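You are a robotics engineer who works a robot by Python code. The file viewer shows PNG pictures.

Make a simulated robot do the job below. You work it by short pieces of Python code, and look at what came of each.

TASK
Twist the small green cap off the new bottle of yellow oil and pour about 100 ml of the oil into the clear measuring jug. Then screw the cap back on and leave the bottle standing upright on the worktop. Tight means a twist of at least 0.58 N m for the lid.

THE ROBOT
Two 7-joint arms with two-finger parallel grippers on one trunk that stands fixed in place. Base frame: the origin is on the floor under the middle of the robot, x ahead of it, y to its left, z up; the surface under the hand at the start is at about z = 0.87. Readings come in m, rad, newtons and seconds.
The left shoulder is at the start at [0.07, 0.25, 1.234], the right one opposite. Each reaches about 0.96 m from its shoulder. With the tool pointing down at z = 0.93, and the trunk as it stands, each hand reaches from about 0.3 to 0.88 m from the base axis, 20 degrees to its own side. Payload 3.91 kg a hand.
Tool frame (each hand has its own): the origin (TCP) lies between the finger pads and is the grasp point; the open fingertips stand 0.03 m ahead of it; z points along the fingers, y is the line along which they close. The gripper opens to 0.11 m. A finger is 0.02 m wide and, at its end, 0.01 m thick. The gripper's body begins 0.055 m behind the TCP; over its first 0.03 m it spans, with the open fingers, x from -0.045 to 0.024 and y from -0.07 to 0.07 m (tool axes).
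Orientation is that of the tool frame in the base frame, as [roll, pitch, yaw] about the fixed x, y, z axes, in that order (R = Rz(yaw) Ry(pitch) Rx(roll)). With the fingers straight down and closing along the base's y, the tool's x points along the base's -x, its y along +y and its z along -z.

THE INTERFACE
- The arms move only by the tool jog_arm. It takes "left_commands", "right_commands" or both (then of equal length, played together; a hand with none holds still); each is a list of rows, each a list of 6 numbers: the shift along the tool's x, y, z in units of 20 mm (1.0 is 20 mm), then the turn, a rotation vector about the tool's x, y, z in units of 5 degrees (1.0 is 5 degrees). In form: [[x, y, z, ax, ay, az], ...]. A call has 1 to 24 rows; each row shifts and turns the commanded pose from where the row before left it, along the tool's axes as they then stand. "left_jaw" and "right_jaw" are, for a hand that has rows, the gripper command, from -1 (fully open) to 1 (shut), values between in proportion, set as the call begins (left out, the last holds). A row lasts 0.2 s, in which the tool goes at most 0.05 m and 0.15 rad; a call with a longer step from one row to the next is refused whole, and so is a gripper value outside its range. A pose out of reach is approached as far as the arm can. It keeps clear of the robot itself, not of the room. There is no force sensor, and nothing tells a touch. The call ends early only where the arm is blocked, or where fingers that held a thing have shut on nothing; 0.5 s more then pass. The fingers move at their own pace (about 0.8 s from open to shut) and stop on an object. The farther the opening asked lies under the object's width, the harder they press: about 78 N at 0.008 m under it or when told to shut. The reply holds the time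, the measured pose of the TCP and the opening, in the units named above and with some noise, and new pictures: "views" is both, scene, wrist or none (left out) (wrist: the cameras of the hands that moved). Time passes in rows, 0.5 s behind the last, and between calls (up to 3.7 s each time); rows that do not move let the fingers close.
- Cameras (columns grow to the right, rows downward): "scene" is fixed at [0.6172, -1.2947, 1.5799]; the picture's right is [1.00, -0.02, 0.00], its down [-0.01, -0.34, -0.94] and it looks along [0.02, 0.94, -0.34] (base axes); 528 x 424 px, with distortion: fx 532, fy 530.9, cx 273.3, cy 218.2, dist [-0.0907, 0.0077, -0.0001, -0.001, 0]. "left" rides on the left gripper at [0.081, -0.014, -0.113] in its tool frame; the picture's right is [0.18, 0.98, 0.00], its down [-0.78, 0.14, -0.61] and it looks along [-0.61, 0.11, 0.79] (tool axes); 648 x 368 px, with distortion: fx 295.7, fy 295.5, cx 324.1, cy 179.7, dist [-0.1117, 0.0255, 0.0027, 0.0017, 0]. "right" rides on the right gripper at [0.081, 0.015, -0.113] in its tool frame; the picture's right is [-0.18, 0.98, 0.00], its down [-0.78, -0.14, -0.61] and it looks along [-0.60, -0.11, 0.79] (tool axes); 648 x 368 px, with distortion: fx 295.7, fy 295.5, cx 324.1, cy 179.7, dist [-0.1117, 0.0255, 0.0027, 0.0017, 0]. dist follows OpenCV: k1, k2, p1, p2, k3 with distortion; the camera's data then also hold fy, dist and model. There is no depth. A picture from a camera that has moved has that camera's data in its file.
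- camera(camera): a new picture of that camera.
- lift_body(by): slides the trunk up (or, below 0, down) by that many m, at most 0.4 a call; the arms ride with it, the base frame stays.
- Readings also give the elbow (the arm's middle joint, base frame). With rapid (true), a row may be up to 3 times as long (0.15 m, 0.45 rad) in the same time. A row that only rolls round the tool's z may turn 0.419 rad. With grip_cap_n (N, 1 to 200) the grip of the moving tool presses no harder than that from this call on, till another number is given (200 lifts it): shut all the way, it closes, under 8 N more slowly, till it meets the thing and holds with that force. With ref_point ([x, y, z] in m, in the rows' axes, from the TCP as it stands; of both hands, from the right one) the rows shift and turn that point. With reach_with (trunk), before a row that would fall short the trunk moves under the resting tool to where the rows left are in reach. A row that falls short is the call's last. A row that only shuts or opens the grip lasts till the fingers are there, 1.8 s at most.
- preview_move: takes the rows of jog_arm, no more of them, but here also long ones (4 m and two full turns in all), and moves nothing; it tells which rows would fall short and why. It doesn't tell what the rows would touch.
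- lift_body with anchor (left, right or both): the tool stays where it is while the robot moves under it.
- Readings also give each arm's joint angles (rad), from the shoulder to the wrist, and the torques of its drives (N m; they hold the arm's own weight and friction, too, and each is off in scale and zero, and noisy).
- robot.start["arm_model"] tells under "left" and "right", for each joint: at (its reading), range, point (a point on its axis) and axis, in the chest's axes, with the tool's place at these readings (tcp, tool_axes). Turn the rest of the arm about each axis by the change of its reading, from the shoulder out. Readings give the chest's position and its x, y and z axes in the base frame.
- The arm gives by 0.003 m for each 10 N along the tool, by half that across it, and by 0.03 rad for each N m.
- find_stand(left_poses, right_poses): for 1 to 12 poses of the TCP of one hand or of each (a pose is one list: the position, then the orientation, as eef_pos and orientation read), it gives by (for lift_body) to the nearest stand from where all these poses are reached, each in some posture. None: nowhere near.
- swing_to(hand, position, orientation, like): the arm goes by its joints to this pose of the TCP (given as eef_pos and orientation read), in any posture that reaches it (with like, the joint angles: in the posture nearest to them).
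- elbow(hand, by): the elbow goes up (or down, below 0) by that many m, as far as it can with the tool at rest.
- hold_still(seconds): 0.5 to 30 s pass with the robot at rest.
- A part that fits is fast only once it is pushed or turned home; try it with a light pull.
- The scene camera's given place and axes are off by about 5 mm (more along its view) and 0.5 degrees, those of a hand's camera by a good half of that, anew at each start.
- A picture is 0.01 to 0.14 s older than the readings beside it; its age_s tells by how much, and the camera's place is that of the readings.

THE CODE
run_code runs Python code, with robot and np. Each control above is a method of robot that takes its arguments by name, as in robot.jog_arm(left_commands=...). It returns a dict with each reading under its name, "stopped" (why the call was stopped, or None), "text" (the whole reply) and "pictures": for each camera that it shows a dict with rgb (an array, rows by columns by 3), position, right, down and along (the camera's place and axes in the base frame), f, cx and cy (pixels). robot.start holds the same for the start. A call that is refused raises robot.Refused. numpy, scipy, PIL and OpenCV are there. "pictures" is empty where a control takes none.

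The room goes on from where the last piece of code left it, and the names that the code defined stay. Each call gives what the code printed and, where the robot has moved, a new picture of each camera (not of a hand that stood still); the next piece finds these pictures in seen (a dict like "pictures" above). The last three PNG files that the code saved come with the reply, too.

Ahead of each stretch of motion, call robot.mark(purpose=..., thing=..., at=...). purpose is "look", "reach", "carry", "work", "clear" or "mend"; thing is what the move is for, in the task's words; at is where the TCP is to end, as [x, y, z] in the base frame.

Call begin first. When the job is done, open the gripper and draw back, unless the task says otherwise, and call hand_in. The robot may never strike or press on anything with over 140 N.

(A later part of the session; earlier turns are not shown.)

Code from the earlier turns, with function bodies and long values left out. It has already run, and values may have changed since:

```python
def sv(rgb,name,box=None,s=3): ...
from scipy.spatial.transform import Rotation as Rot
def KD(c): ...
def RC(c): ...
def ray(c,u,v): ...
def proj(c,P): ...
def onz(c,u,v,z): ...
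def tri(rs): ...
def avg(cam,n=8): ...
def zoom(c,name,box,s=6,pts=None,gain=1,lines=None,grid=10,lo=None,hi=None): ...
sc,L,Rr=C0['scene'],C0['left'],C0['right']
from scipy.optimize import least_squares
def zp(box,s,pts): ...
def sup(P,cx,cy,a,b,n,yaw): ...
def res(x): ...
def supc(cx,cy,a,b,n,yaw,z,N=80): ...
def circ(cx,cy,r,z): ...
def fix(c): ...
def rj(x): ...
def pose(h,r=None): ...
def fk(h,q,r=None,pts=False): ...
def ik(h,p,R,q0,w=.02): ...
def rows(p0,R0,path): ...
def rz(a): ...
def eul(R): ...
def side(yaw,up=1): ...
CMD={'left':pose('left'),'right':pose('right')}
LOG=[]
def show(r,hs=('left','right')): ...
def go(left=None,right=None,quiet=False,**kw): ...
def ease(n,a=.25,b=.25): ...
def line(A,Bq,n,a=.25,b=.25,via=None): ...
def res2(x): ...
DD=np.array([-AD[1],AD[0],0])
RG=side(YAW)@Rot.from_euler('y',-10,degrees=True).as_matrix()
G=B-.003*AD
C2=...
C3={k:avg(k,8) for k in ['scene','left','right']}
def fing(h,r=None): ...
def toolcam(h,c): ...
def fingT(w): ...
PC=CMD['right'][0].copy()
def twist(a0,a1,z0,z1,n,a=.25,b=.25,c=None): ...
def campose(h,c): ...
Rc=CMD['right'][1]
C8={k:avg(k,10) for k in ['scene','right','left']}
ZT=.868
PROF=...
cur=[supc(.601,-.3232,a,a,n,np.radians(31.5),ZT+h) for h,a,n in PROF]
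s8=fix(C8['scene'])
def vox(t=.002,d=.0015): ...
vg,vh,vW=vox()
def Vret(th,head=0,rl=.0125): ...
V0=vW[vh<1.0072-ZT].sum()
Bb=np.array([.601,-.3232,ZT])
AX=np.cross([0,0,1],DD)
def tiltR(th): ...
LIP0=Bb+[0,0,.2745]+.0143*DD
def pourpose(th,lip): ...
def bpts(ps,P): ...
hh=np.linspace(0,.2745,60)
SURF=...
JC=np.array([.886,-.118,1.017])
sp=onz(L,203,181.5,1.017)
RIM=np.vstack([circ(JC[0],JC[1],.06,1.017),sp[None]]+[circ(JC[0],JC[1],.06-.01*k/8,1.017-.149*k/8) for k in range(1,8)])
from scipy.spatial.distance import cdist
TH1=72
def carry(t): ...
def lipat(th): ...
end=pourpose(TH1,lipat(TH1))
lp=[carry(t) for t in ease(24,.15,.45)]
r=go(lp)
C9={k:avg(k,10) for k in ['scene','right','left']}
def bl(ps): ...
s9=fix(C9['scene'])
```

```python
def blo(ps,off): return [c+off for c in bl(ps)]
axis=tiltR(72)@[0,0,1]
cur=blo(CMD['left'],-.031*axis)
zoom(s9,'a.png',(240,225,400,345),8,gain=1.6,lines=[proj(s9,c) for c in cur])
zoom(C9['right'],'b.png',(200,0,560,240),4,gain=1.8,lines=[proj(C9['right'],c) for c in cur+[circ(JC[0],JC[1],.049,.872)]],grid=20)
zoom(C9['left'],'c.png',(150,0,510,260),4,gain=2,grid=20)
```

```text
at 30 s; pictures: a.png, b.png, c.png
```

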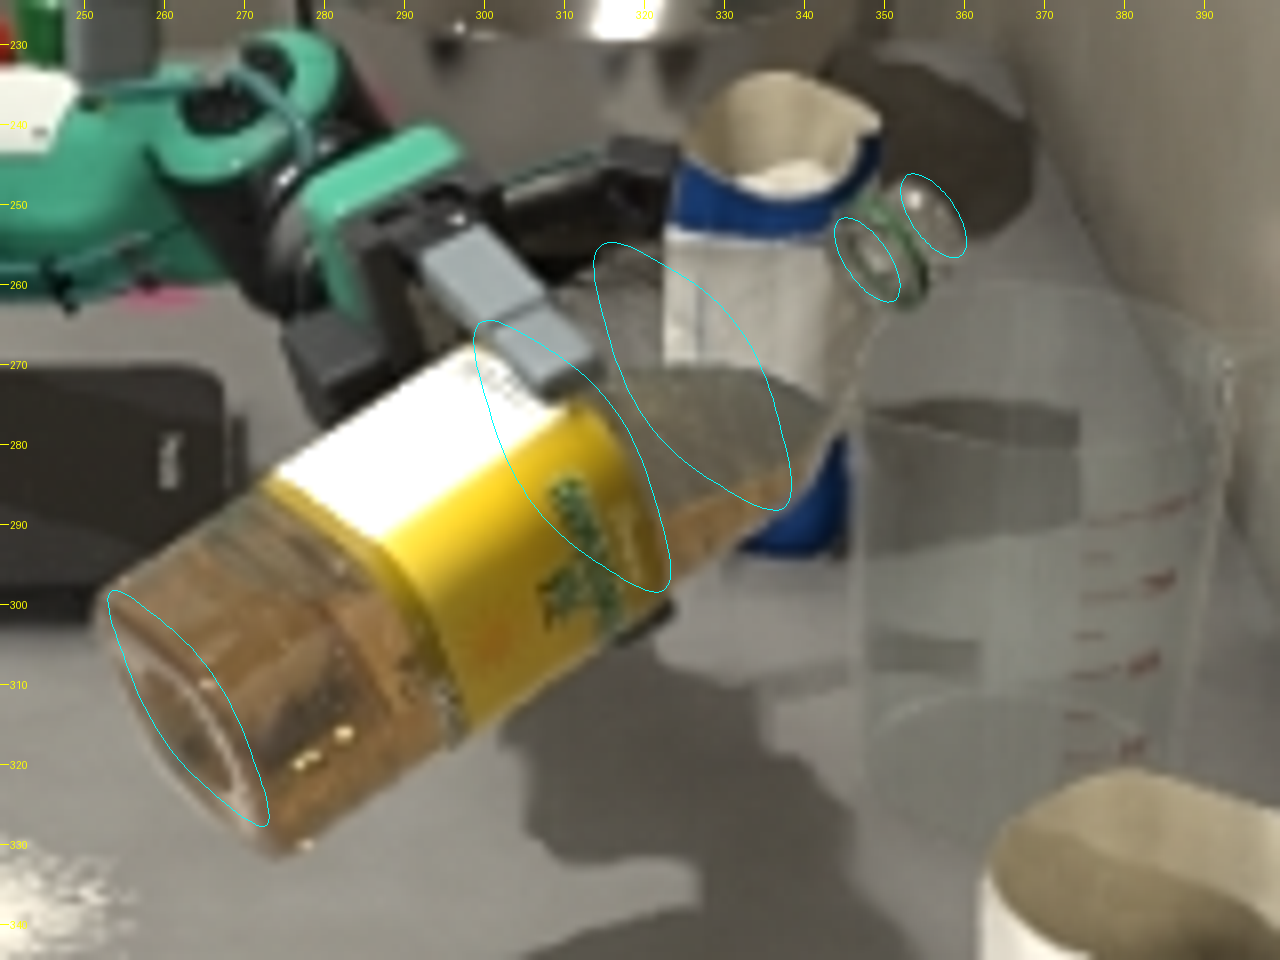

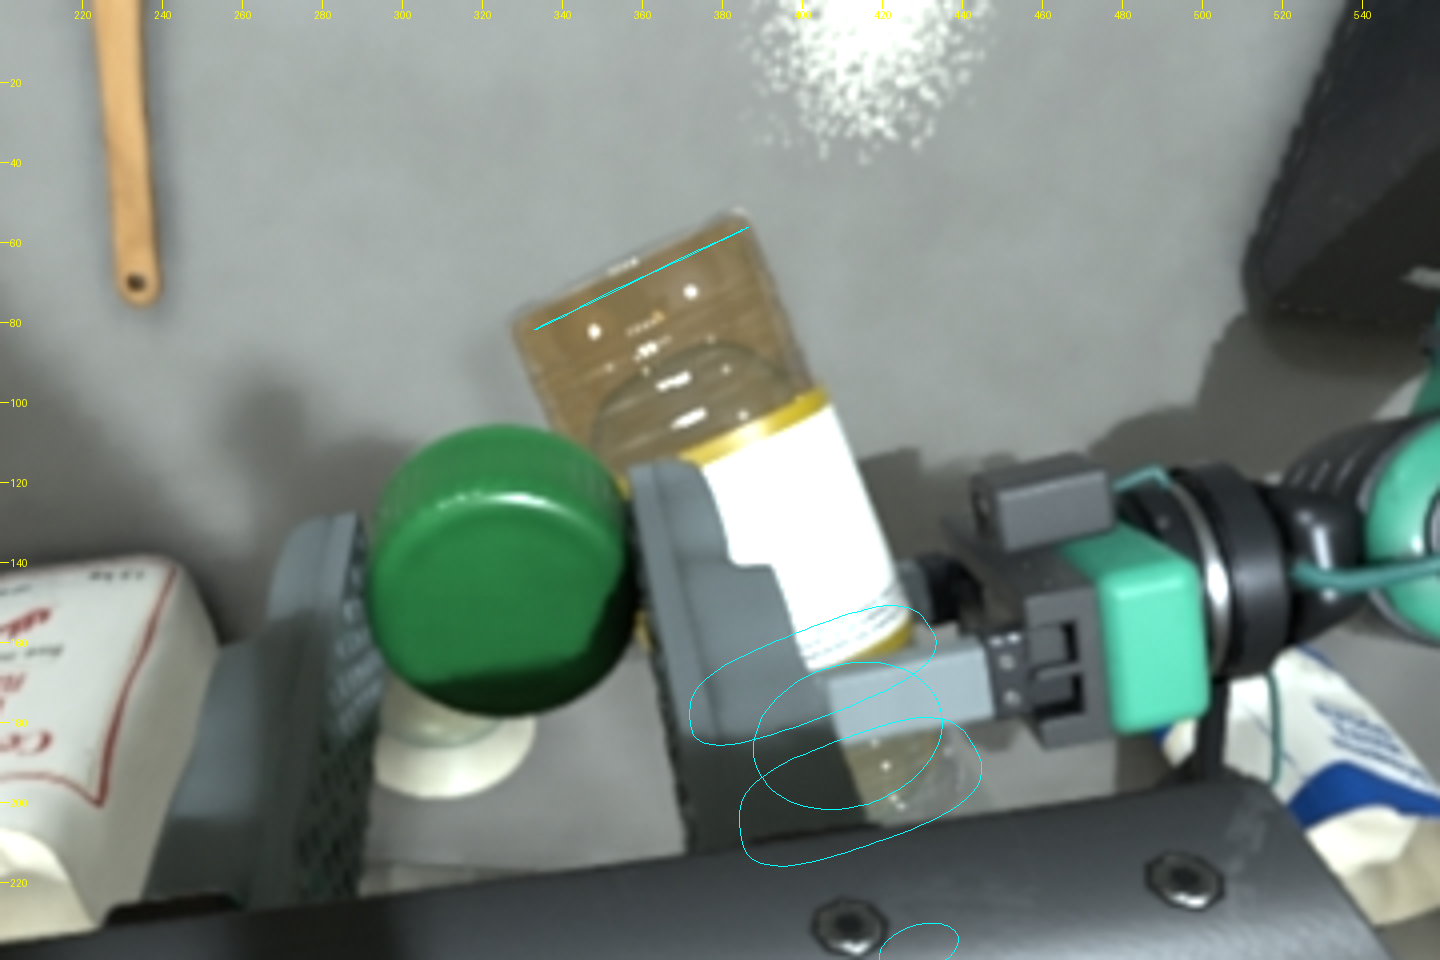

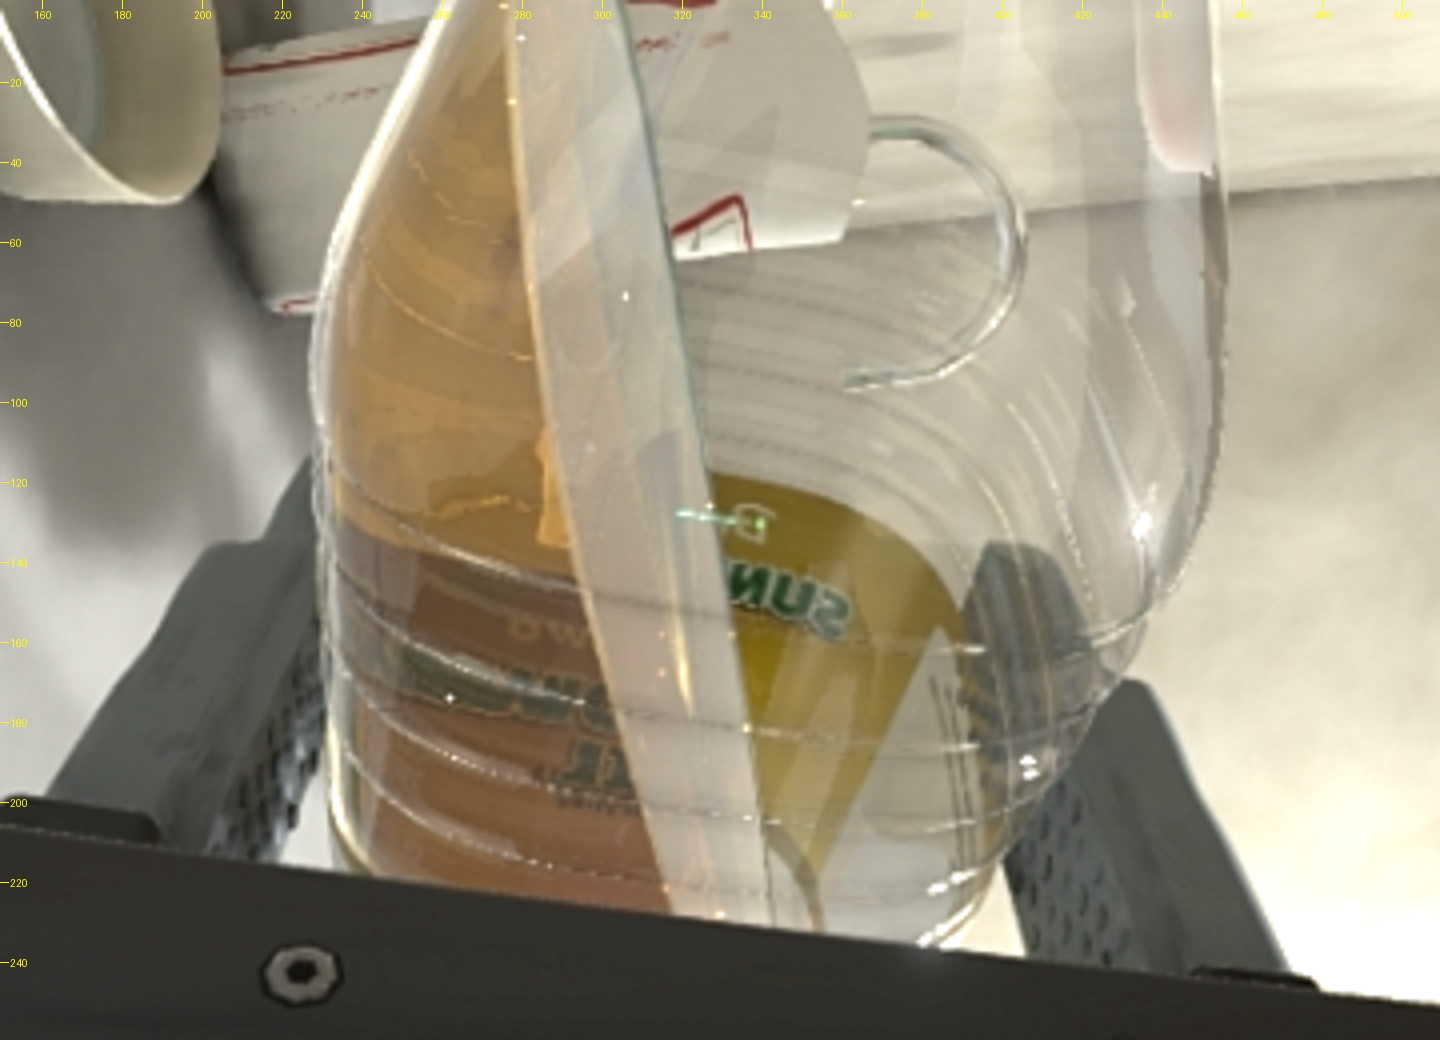

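```python
zoom(C2['left'],'a.png',(150,0,540,250),3.5,gain=1.5,grid=20)
zoom(C3['left'],'b.png',(150,0,540,250),3.5,gain=1.5,grid=20)
zoom(C8['left'],'c.png',(150,0,540,250),3.5,gain=1.5,grid=20)
print(LOG[2]['text']);print(LOG[-1]['text'])
```

```text
time_s: 12.4
left_eef_pos: [0.5983, -0.3202, 0.9726]
left_orientation: [-3.141, -1.395, -1.021]
left_gripper_width: 0.0758
left_joint angles: [0.644, -0.202, -0.99, 1.319, -2.793, 0.433, 0.087]
left_joint torques: [18.3, -9.91, 3.68, 9.85, -0.12, -1.09, 0.08]
left_elbow: [0.3129, 0.1529, 0.9321]
right_eef_pos: [0.5993, -0.3218, 1.1935]
right_orientation: [-3.141, 0.0, -2.092]
right_gripper_width: 0.0664
right_joint angles: [-0.686, 2.443, 0.653, 1.653, -0.939, 1.316, 2.656]
right_joint torques: [19.58, 8.52, 7.79, -5.09, 0.05, 0.02, 0.11]
right_elbow: [0.28, -0.4993, 1.4666]
left joints allow a turn about the tool's z of: [3.316, -0.175]
trunk travel left (down, up): [-0.669, 0.271]
chest position: [0.0044, -0.0017, 1.2348]
chest axes: [[1.0, 0.0, -0.0037], [0.0, 1.0, 0.0019], [0.0037, -0.0019, 1.0]]
time_s: 29.6
left_eef_pos: [0.7303, -0.2094, 1.0341]
left_orientation: [1.63, -0.317, 0.361]
left_gripper_width: 0.0762
left_joint angles: [0.799, -0.133, -0.644, 1.112, -1.686, 0.613, 0.232]
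left_joint torques: [29.44, -9.44, 5.76, 12.95, 1.32, -1.65, 0.56]
left_elbow: [0.3637, 0.1859, 0.9702]
right_eef_pos: [0.6019, -0.3226, 1.2333]
right_orientation: [3.139, 0.0, -2.884]
right_gripper_width: 0.0349
right_joint angles: [-0.871, 2.309, 1.063, 1.606, -1.122, 1.595, -2.738]
right_joint torques: [19.6, 7.52, 8.65, -3.8, 0.06, 0.0, 0.07]
right_elbow: [0.2914, -0.538, 1.4102]
left joints allow a turn about the tool's z of: [3.142, -2.793]
trunk travel left (down, up): [-0.669, 0.271]
chest position: [0.0058, -0.0016, 1.2343]
chest axes: [[1.0, 0.0, -0.0048], [0.0, 1.0, 0.0018], [0.0048, -0.0018, 1.0]]
at 30 s; pictures: a.png, b.png, c.png
```

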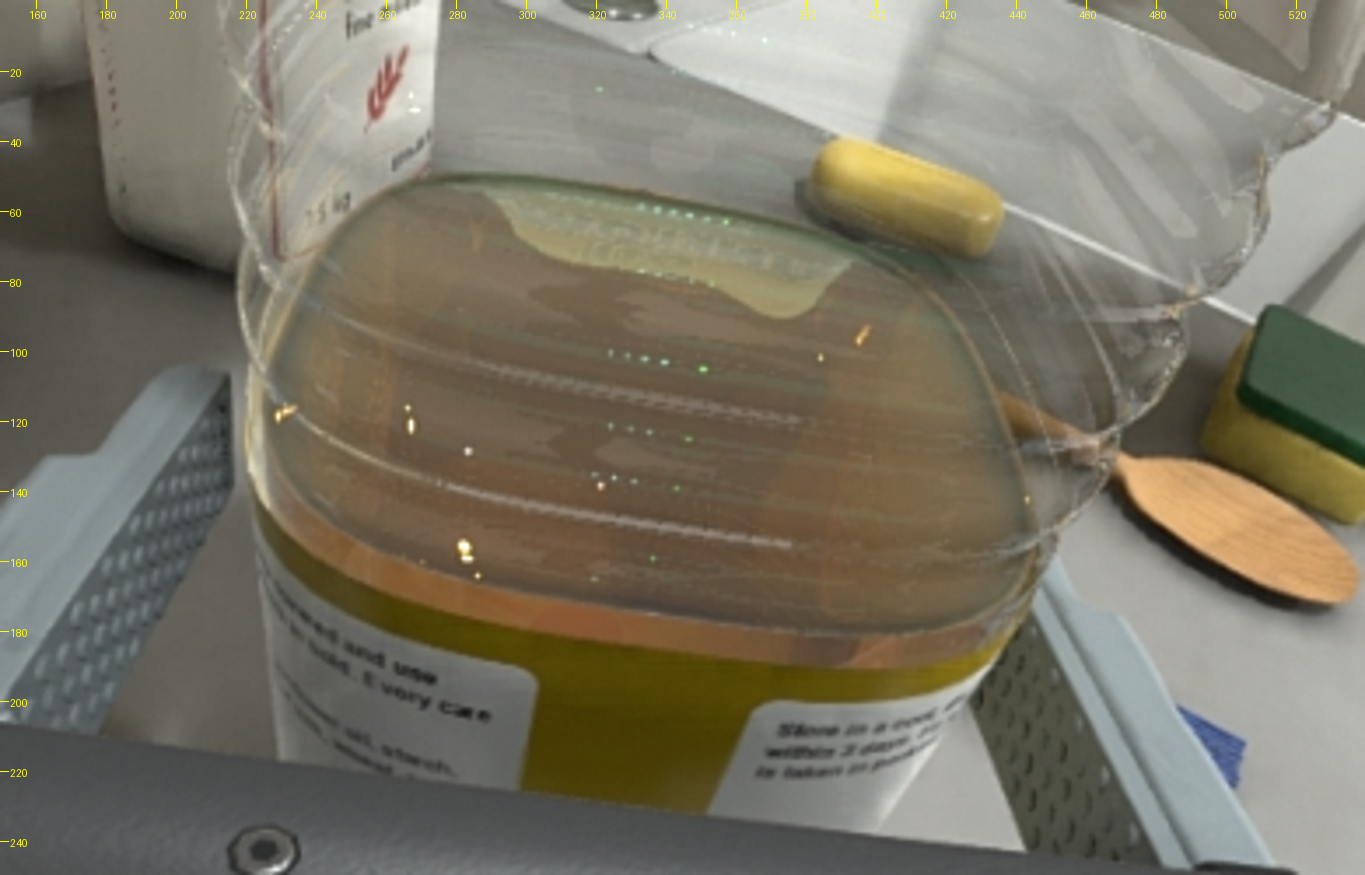

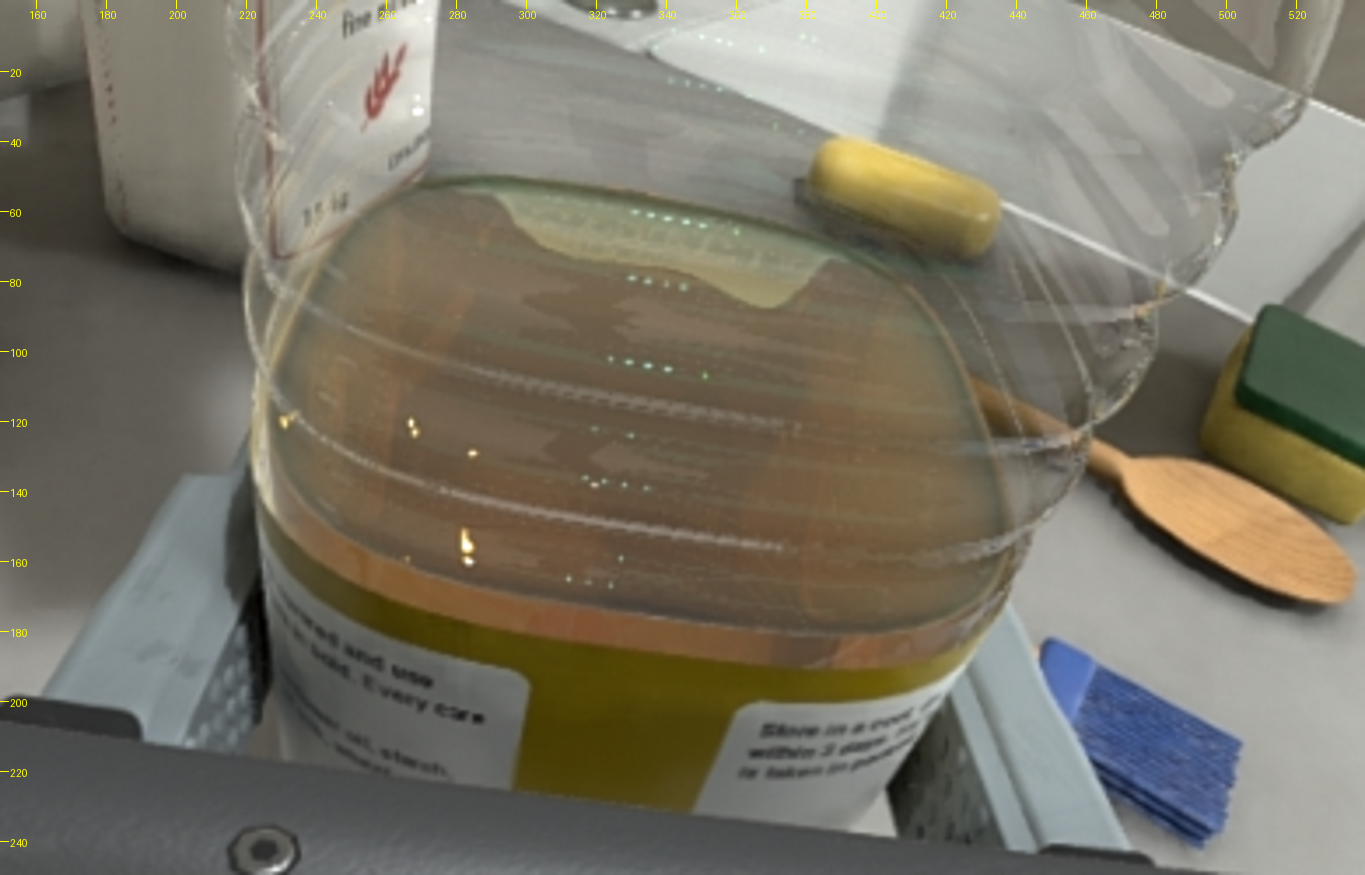

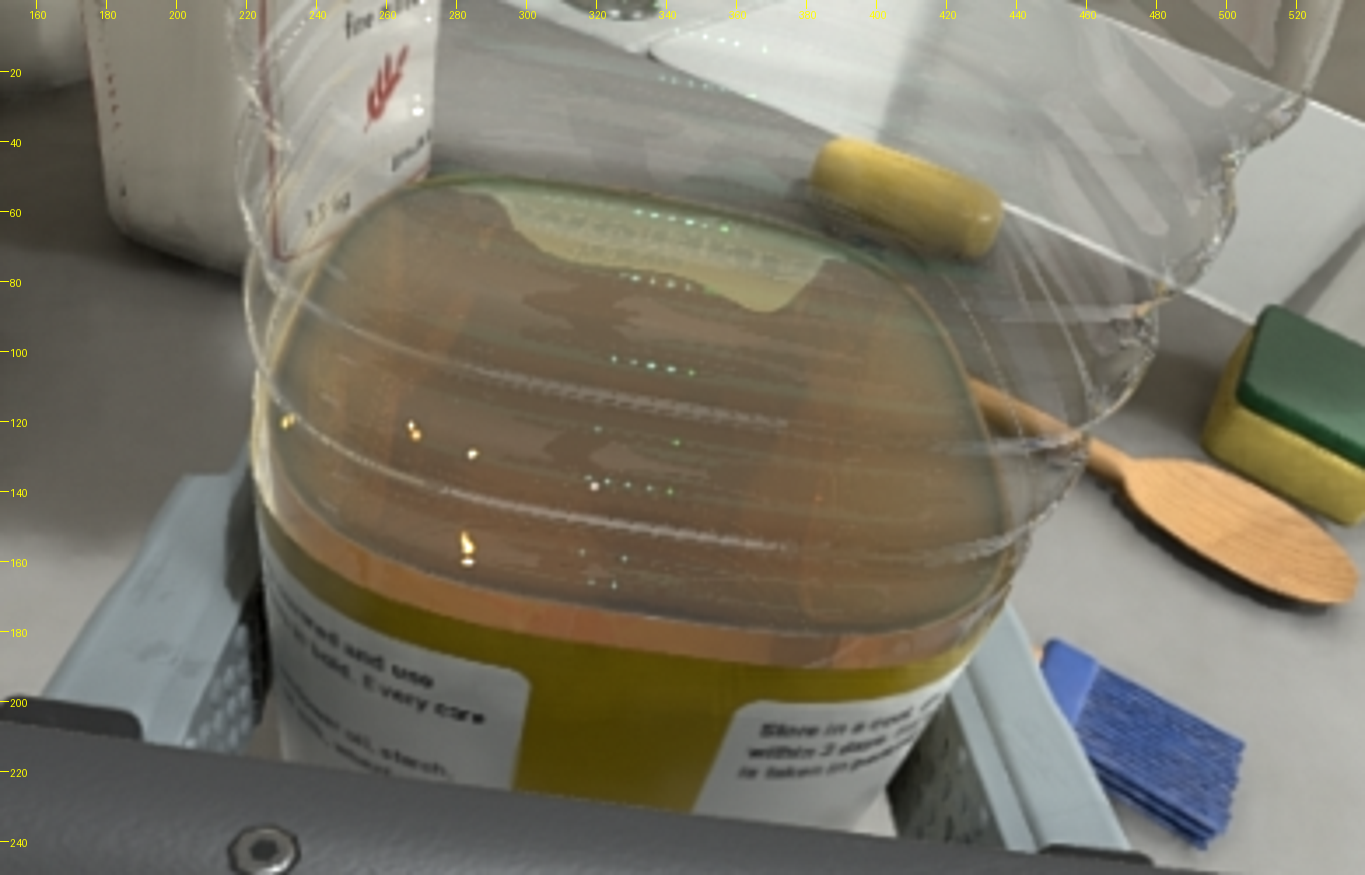

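```python
ring0=np.array([Bb[0],Bb[1],1.1245]);base0=Bb+[0,0,.001]
e8=np.array([251.0,267.3])-proj(s8,ring0)[0];print('ring px offset upright',e8)
def rel(x,P):
    s,d1,d2=x;Q=np.array(P,float)-[0,0,s];c=np.array([Bb[0],Bb[1],G[2]])
    return (Q-c)@Rot.from_rotvec(np.radians(AX*d1+DD*d2)).as_matrix().T+c
def fitrel(ps,sc_,ring,base,rc=None,rbase=None):
    def e(x):
        o=list(proj(sc_,bpts(ps,rel(x,ring0)))[0]+e8-ring)+list(proj(sc_,bpts(ps,rel(x,base0)))[0]+e8-base)
        if rc is not None:o+=list(proj(rc,bpts(ps,rel(x,base0)))[0]-rbase)
        return np.array(o)
    f=least_squares(e,[.03,0,0],x_scale=[.01,1,1]);return f.x,f.fun
XR,e=fitrel(CMD['left'],s9,(349.9,255.9),(262.3,315),C9['right'],(356.3,66));print(XR,e)
LIP00=Bb+[0,0,.2745]+.0143*DD;SURF0=SURF.copy()
LIP0=rel(XR,LIP00);SURF=rel(XR,SURF0)
print('lip now',bpts(CMD['left'],LIP0),'target',lipat(79))
lp=line(CMD['left'],pourpose(79,lipat(79)),10,.3,.5)
print([cdist(bpts(ps,SURF),RIM).min().round(3) for ps in lp])
```

```text
ring px offset upright [-0.0109  0.127 ]
[ 0.0362 -0.3785 -0.7246] [-1.4628  0.0541 -0.3761 -0.1656  0.5301  0.4843]
lip now [ 0.8453 -0.1409  1.0627] target [ 0.8758 -0.1243  1.059 ]
[np.float64(0.034), np.float64(0.033), np.float64(0.03), np.float64(0.026), np.float64(0.023), np.float64(0.021), np.float64(0.018), np.float64(0.017), np.float64(0.017), np.float64(0.016)]
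at 30 s; pictures: none, as the robot has not moved
```

```python
XR=np.array([.034,-.3,-.4]);LIP0=rel(XR,LIP00);SURF=rel(XR,SURF0)
lp=line(CMD['left'],pourpose(79,lipat(79)),10,.35,.5)
robot.mark(purpose='work',thing='pour the oil into the clear measuring jug',at=pourpose(84,lipat(84))[0].tolist())
r=go(lp,left_jaw=1,grip_cap_n=55)
C10={k:avg(k,10) for k in ['scene','right','left']}
def bl(ps): return [bpts(ps,rel(XR,supc(Bb[0],Bb[1],a,a,n,np.radians(31.5),ZT+h))) for h,a,n in list(PROF[[0,3,6,-1]])+[(.2565,.017,2)]]
s10=fix(C10['scene'])
zoom(s10,'a.png',(250,225,410,345),8,gain=1.6,lines=[proj(s10,c) for c in bl(CMD['left'])+[circ(JC[0],JC[1],.059,1.017)]])
zoom(s10,'b.png',(320,235,410,340),10,gain=1.7)
```

```text
t 32.3 stopped None
left [ 0.756  -0.1932  1.0469] err mm [-0.5  1.8  1. ] rot err deg [-0.02 -0.19 -0.31] w 0.0758
   q [ 0.846 -0.143 -0.586  1.03  -1.597  0.656  0.25 ] tau [29.78 -9.16  4.86 12.78  1.53 -1.23  0.43] elbow [0.3756 0.1822 0.9863]
right [ 0.6019 -0.3227  1.2333] err mm [0.3 2.4 0.3] rot err deg [ 0.14  0.04 -0.24] w 0.0349
   q [-0.871  2.309  1.063  1.607 -1.122  1.595 -2.738] tau [19.51  7.9   9.13 -3.73  0.07 -0.01  0.08] elbow [ 0.2914 -0.538   1.4102]
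at 33 s; pictures: scene, left, a.png, b.png
```

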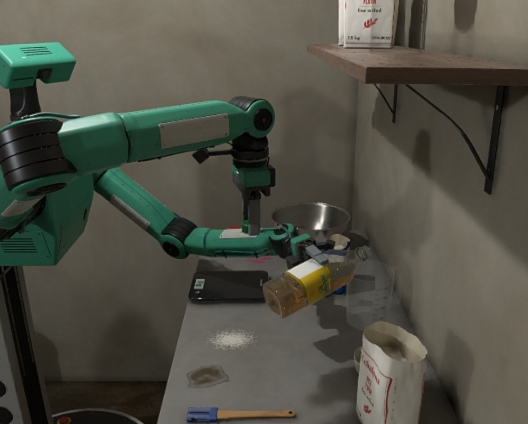

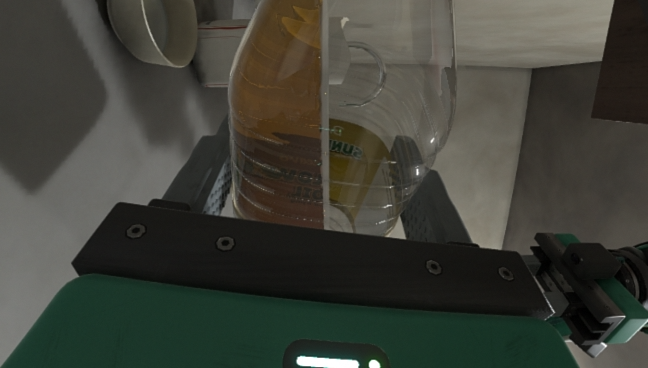

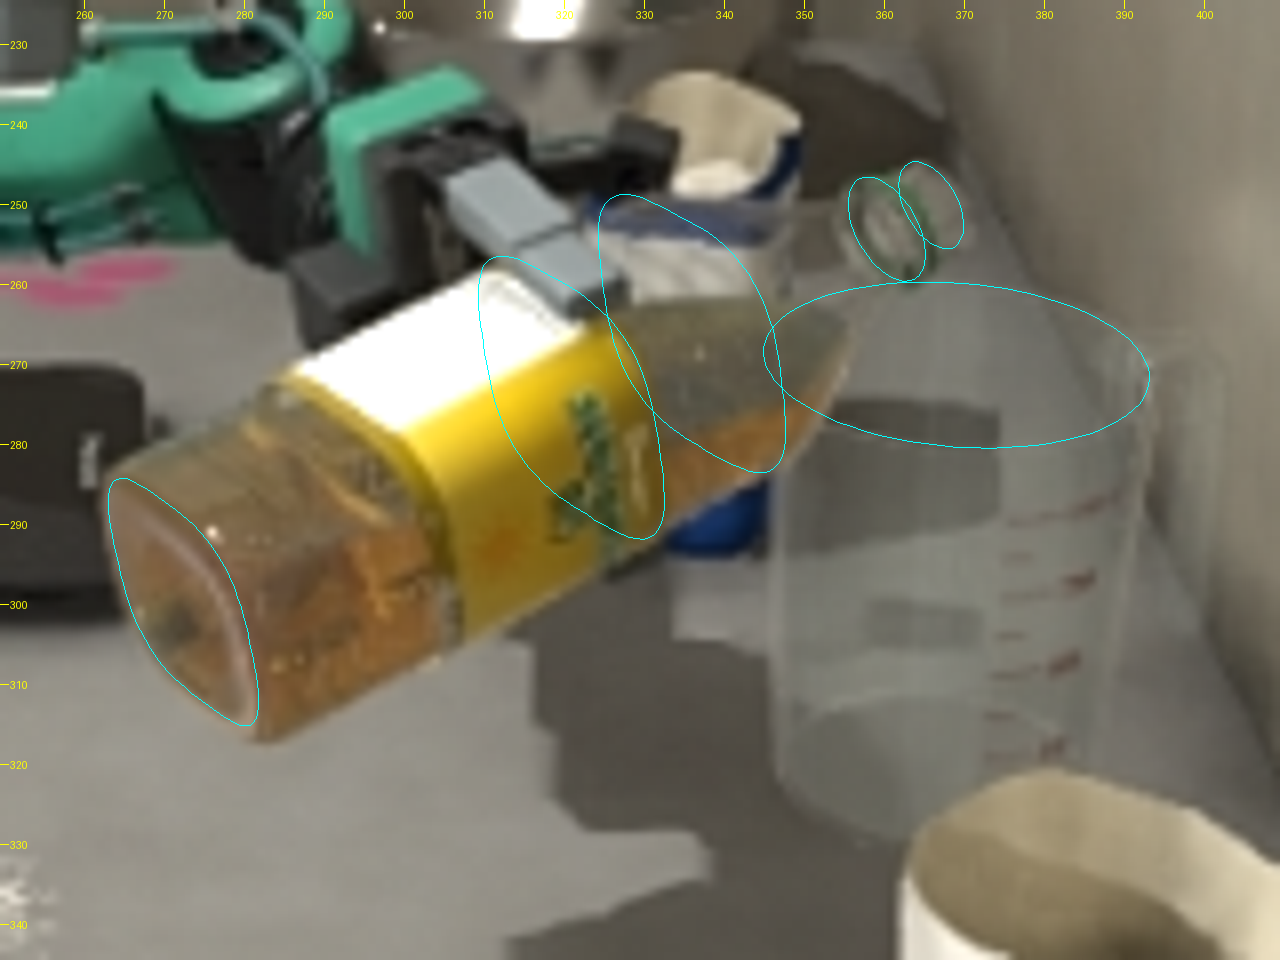

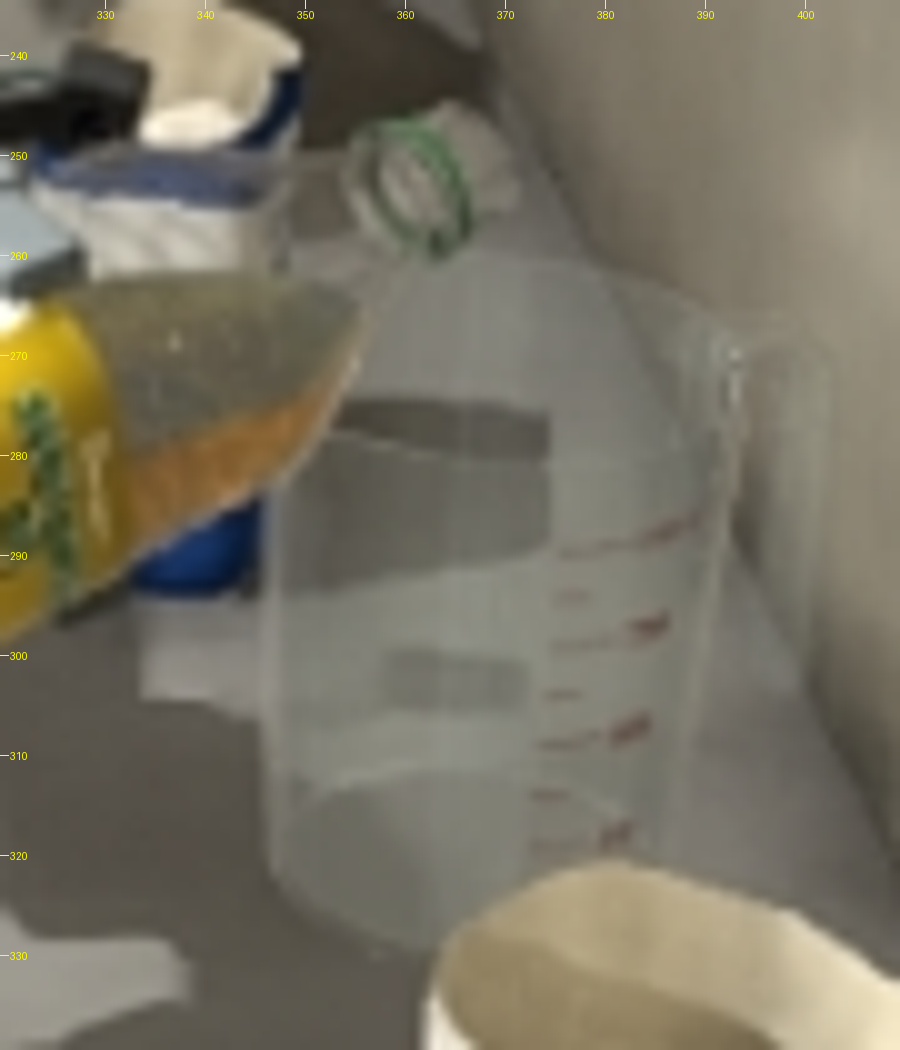

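```python
from scipy.optimize import brentq
def surfcurve(ps,zl,t=.002):
    # outline of a level plane in the held bottle
    near=[];far=[]
    o=bpts(ps,rel(XR,Bb));ez=bpts(ps,rel(XR,Bb+[0,0,1]))-o;eu=bpts(ps,rel(XR,Bb+DD))-o;ev=np.cross(ez,eu)
    for h in np.linspace(.004,.2745,90):
        a=np.interp(h,PROF[:,0],PROF[:,1])-t;n=np.interp(h,PROF[:,0],PROF[:,2])
        u=(zl-o[2]-h*ez[2])/eu[2]
        if abs(u)<a:
            v=a*(1-abs(u/a)**n)**(1/n);near.append(o+h*ez+u*eu+v*ev);far.append(o+h*ez+u*eu-v*ev)
    return np.array(near+far[::-1])
def headfor(th,V): return brentq(lambda h:Vret(th,h)-V,-.1,.05)
def lipz(ps): return bpts(ps,rel(XR,Bb+[0,0,.2745]+.0125*DD))[2]
hd=headfor(79-.3,V0);zl=lipz(CMD['left'])+hd;print(hd,zl,C10['left']['position'])
cur=[surfcurve(CMD['left'],zl)]
zoom(s10,'a.png',(250,225,410,345),8,gain=1.6,lines=[proj(s10,c) for c in cur])
zoom(C10['left'],'b.png',(220,0,470,250),4,gain=2,lines=[proj(C10['left'],c[(c-C10['left']['position'])@DD<.03]) for c in cur],grid=20)
```

```text
-0.009008867329866907 1.0517562390702233 [ 0.7918 -0.0597  1.0501]
at 33 s; pictures: a.png, b.png
```

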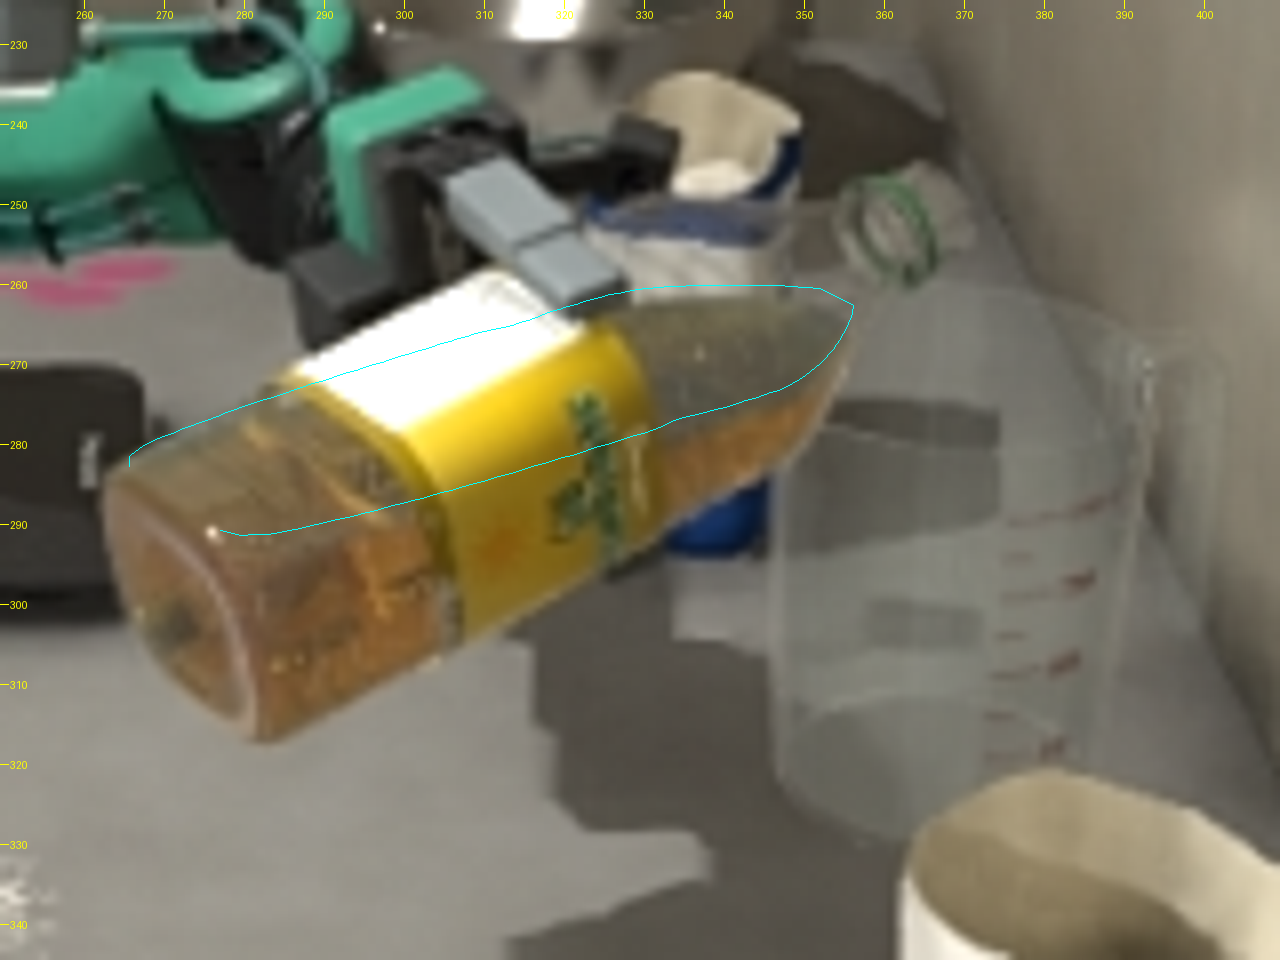

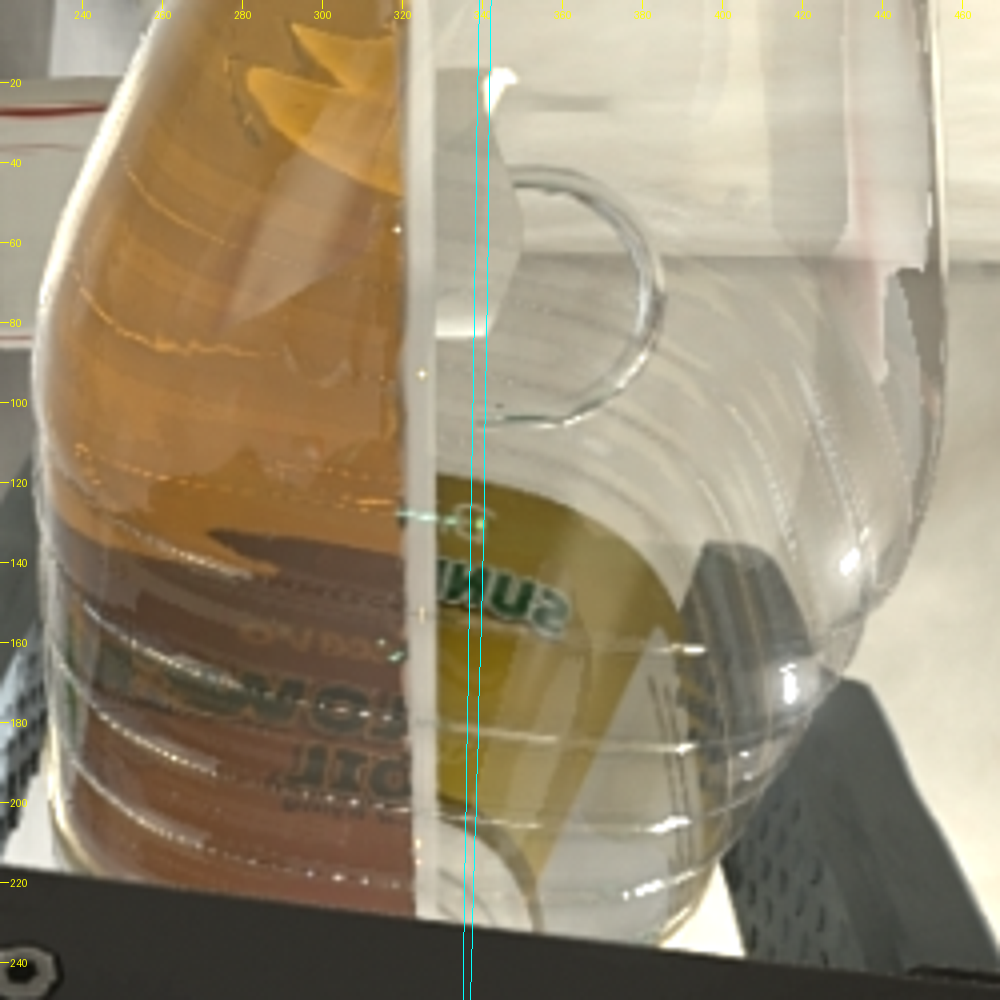

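```python
TH=79.;PL=[]
def tilt(th,n,a=.3,b=.3,hold=0):
    global TH
    lp=[pourpose(TH+(th-TH)*t,lipat(TH+(th-TH)*t)) for t in ease(n,a,b)];lp+=[lp[-1]]*hold
    r=go(lp,quiet=True,views='both');TH=th;show(r,('left',));PL.append((th,r));return r
r=tilt(83,10,.2,.5)
zoom(r['pictures']['scene'],'a.png',(320,235,410,340),9,gain=1.7)
zoom(r['pictures']['left'],'b.png',(220,0,470,250),3,gain=2,grid=20)
```

```text
t 35.0 stopped None
left [ 0.7543 -0.1957  1.0519] err mm [-1.7 -0.4  1.3] rot err deg [ 0.03 -0.09 -0.34] w 0.0758
   q [ 0.846 -0.143 -0.583  1.037 -1.588  0.656  0.318] tau [30.51 -8.98  4.95 13.86  1.35 -1.3   0.54] elbow [0.3756 0.1822 0.9863]
at 35 s; pictures: scene, left, a.png, b.png
```

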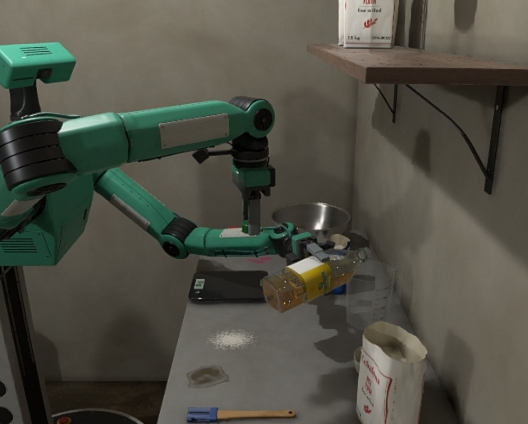

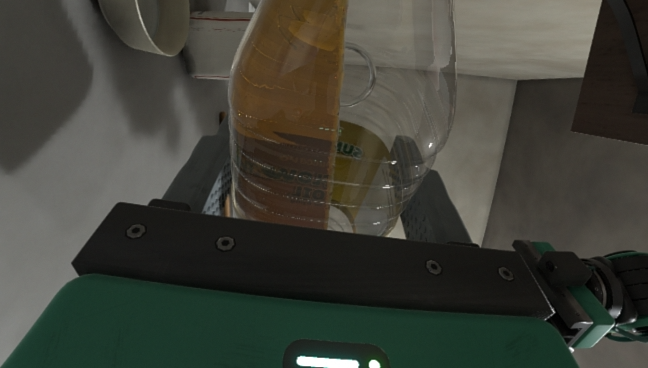

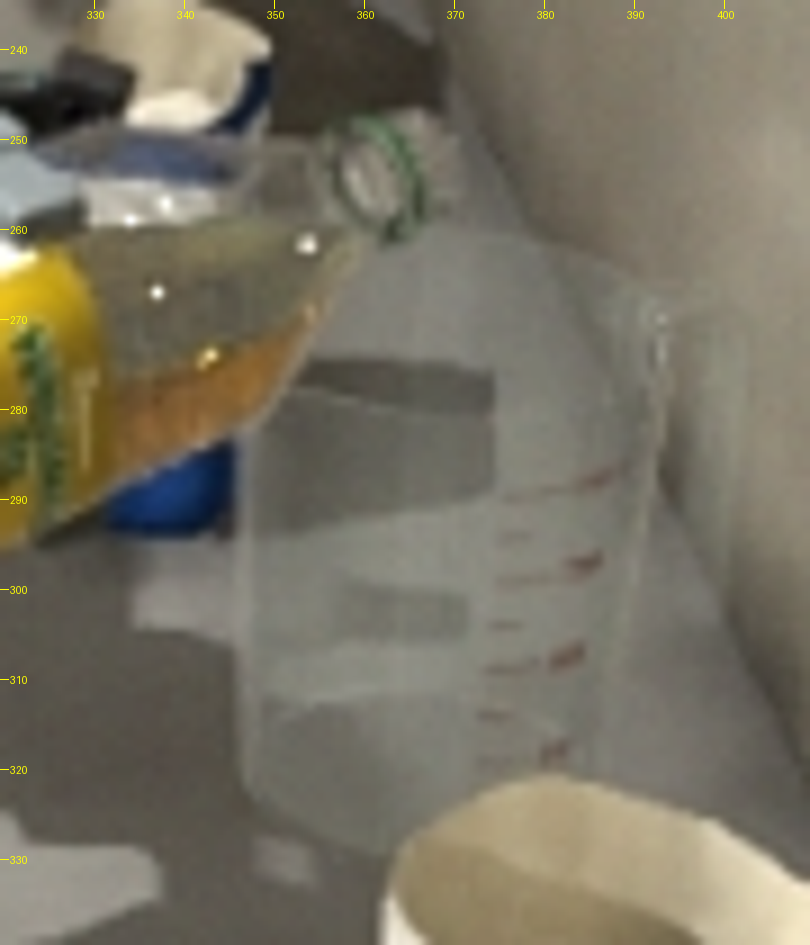

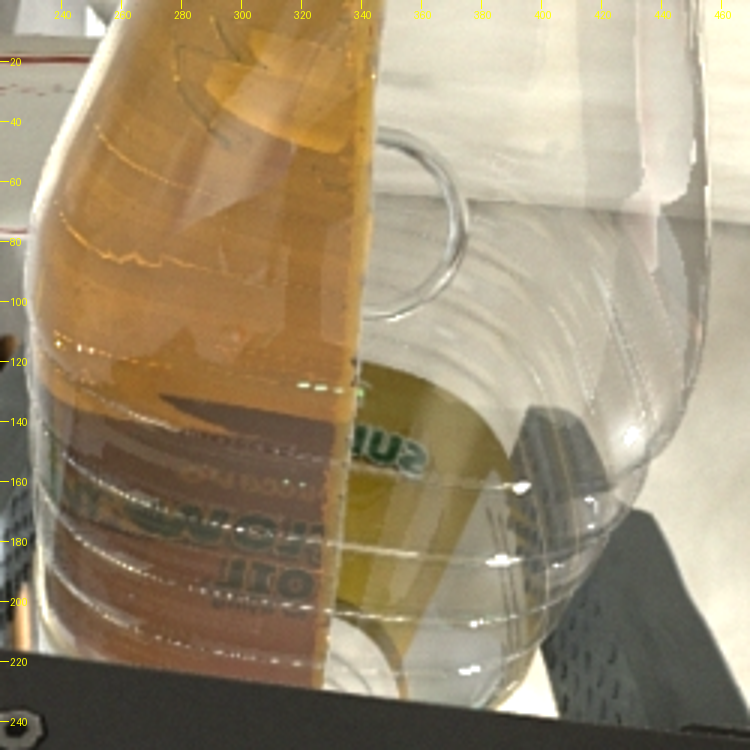

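```python
C11={k:avg(k,10) for k in ['scene','left']}
r=tilt(84.7,6,.3,.4)
zoom(r['pictures']['scene'],'a.png',(320,235,410,340),9,gain=1.7)
zoom(r['pictures']['left'],'b.png',(220,0,470,250),3,gain=2,grid=20)
```

```text
t 36.9 stopped None
left [ 0.7552 -0.1948  1.0548] err mm [-0.8  0.5  1.8] rot err deg [ 0.35 -0.1  -0.06] w 0.0758
   q [ 0.848 -0.14  -0.59   1.045 -1.6    0.649  0.365] tau [30.56 -8.77  5.04 13.25  1.28 -1.43  0.52] elbow [0.378  0.184  0.9875]
at 37 s; pictures: scene, a.png, b.png
```

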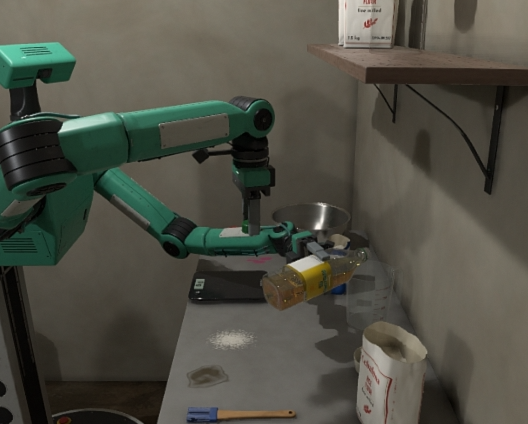

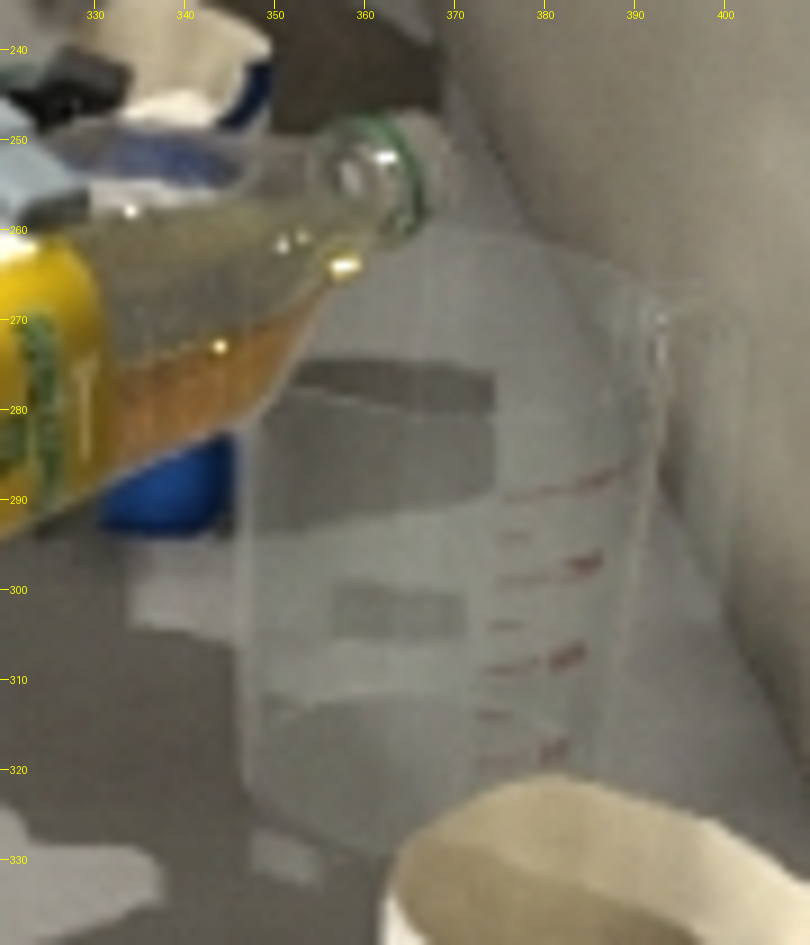

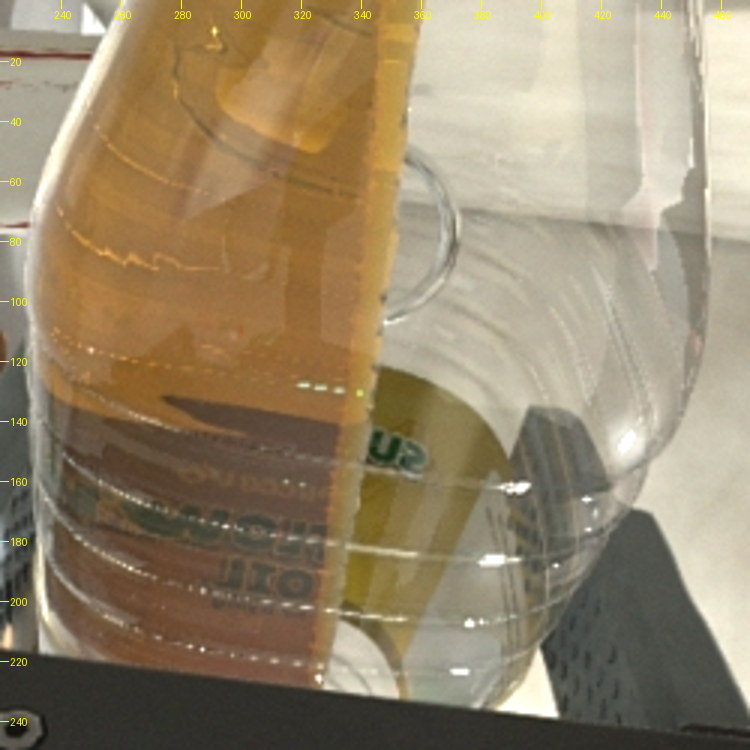

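```python
C12={k:avg(k,10) for k in ['scene','left']}
zoom(C12['scene'],'a.png',(320,235,410,340),10,gain=1.7)
```

```text
at 41 s; pictures: a.png
```

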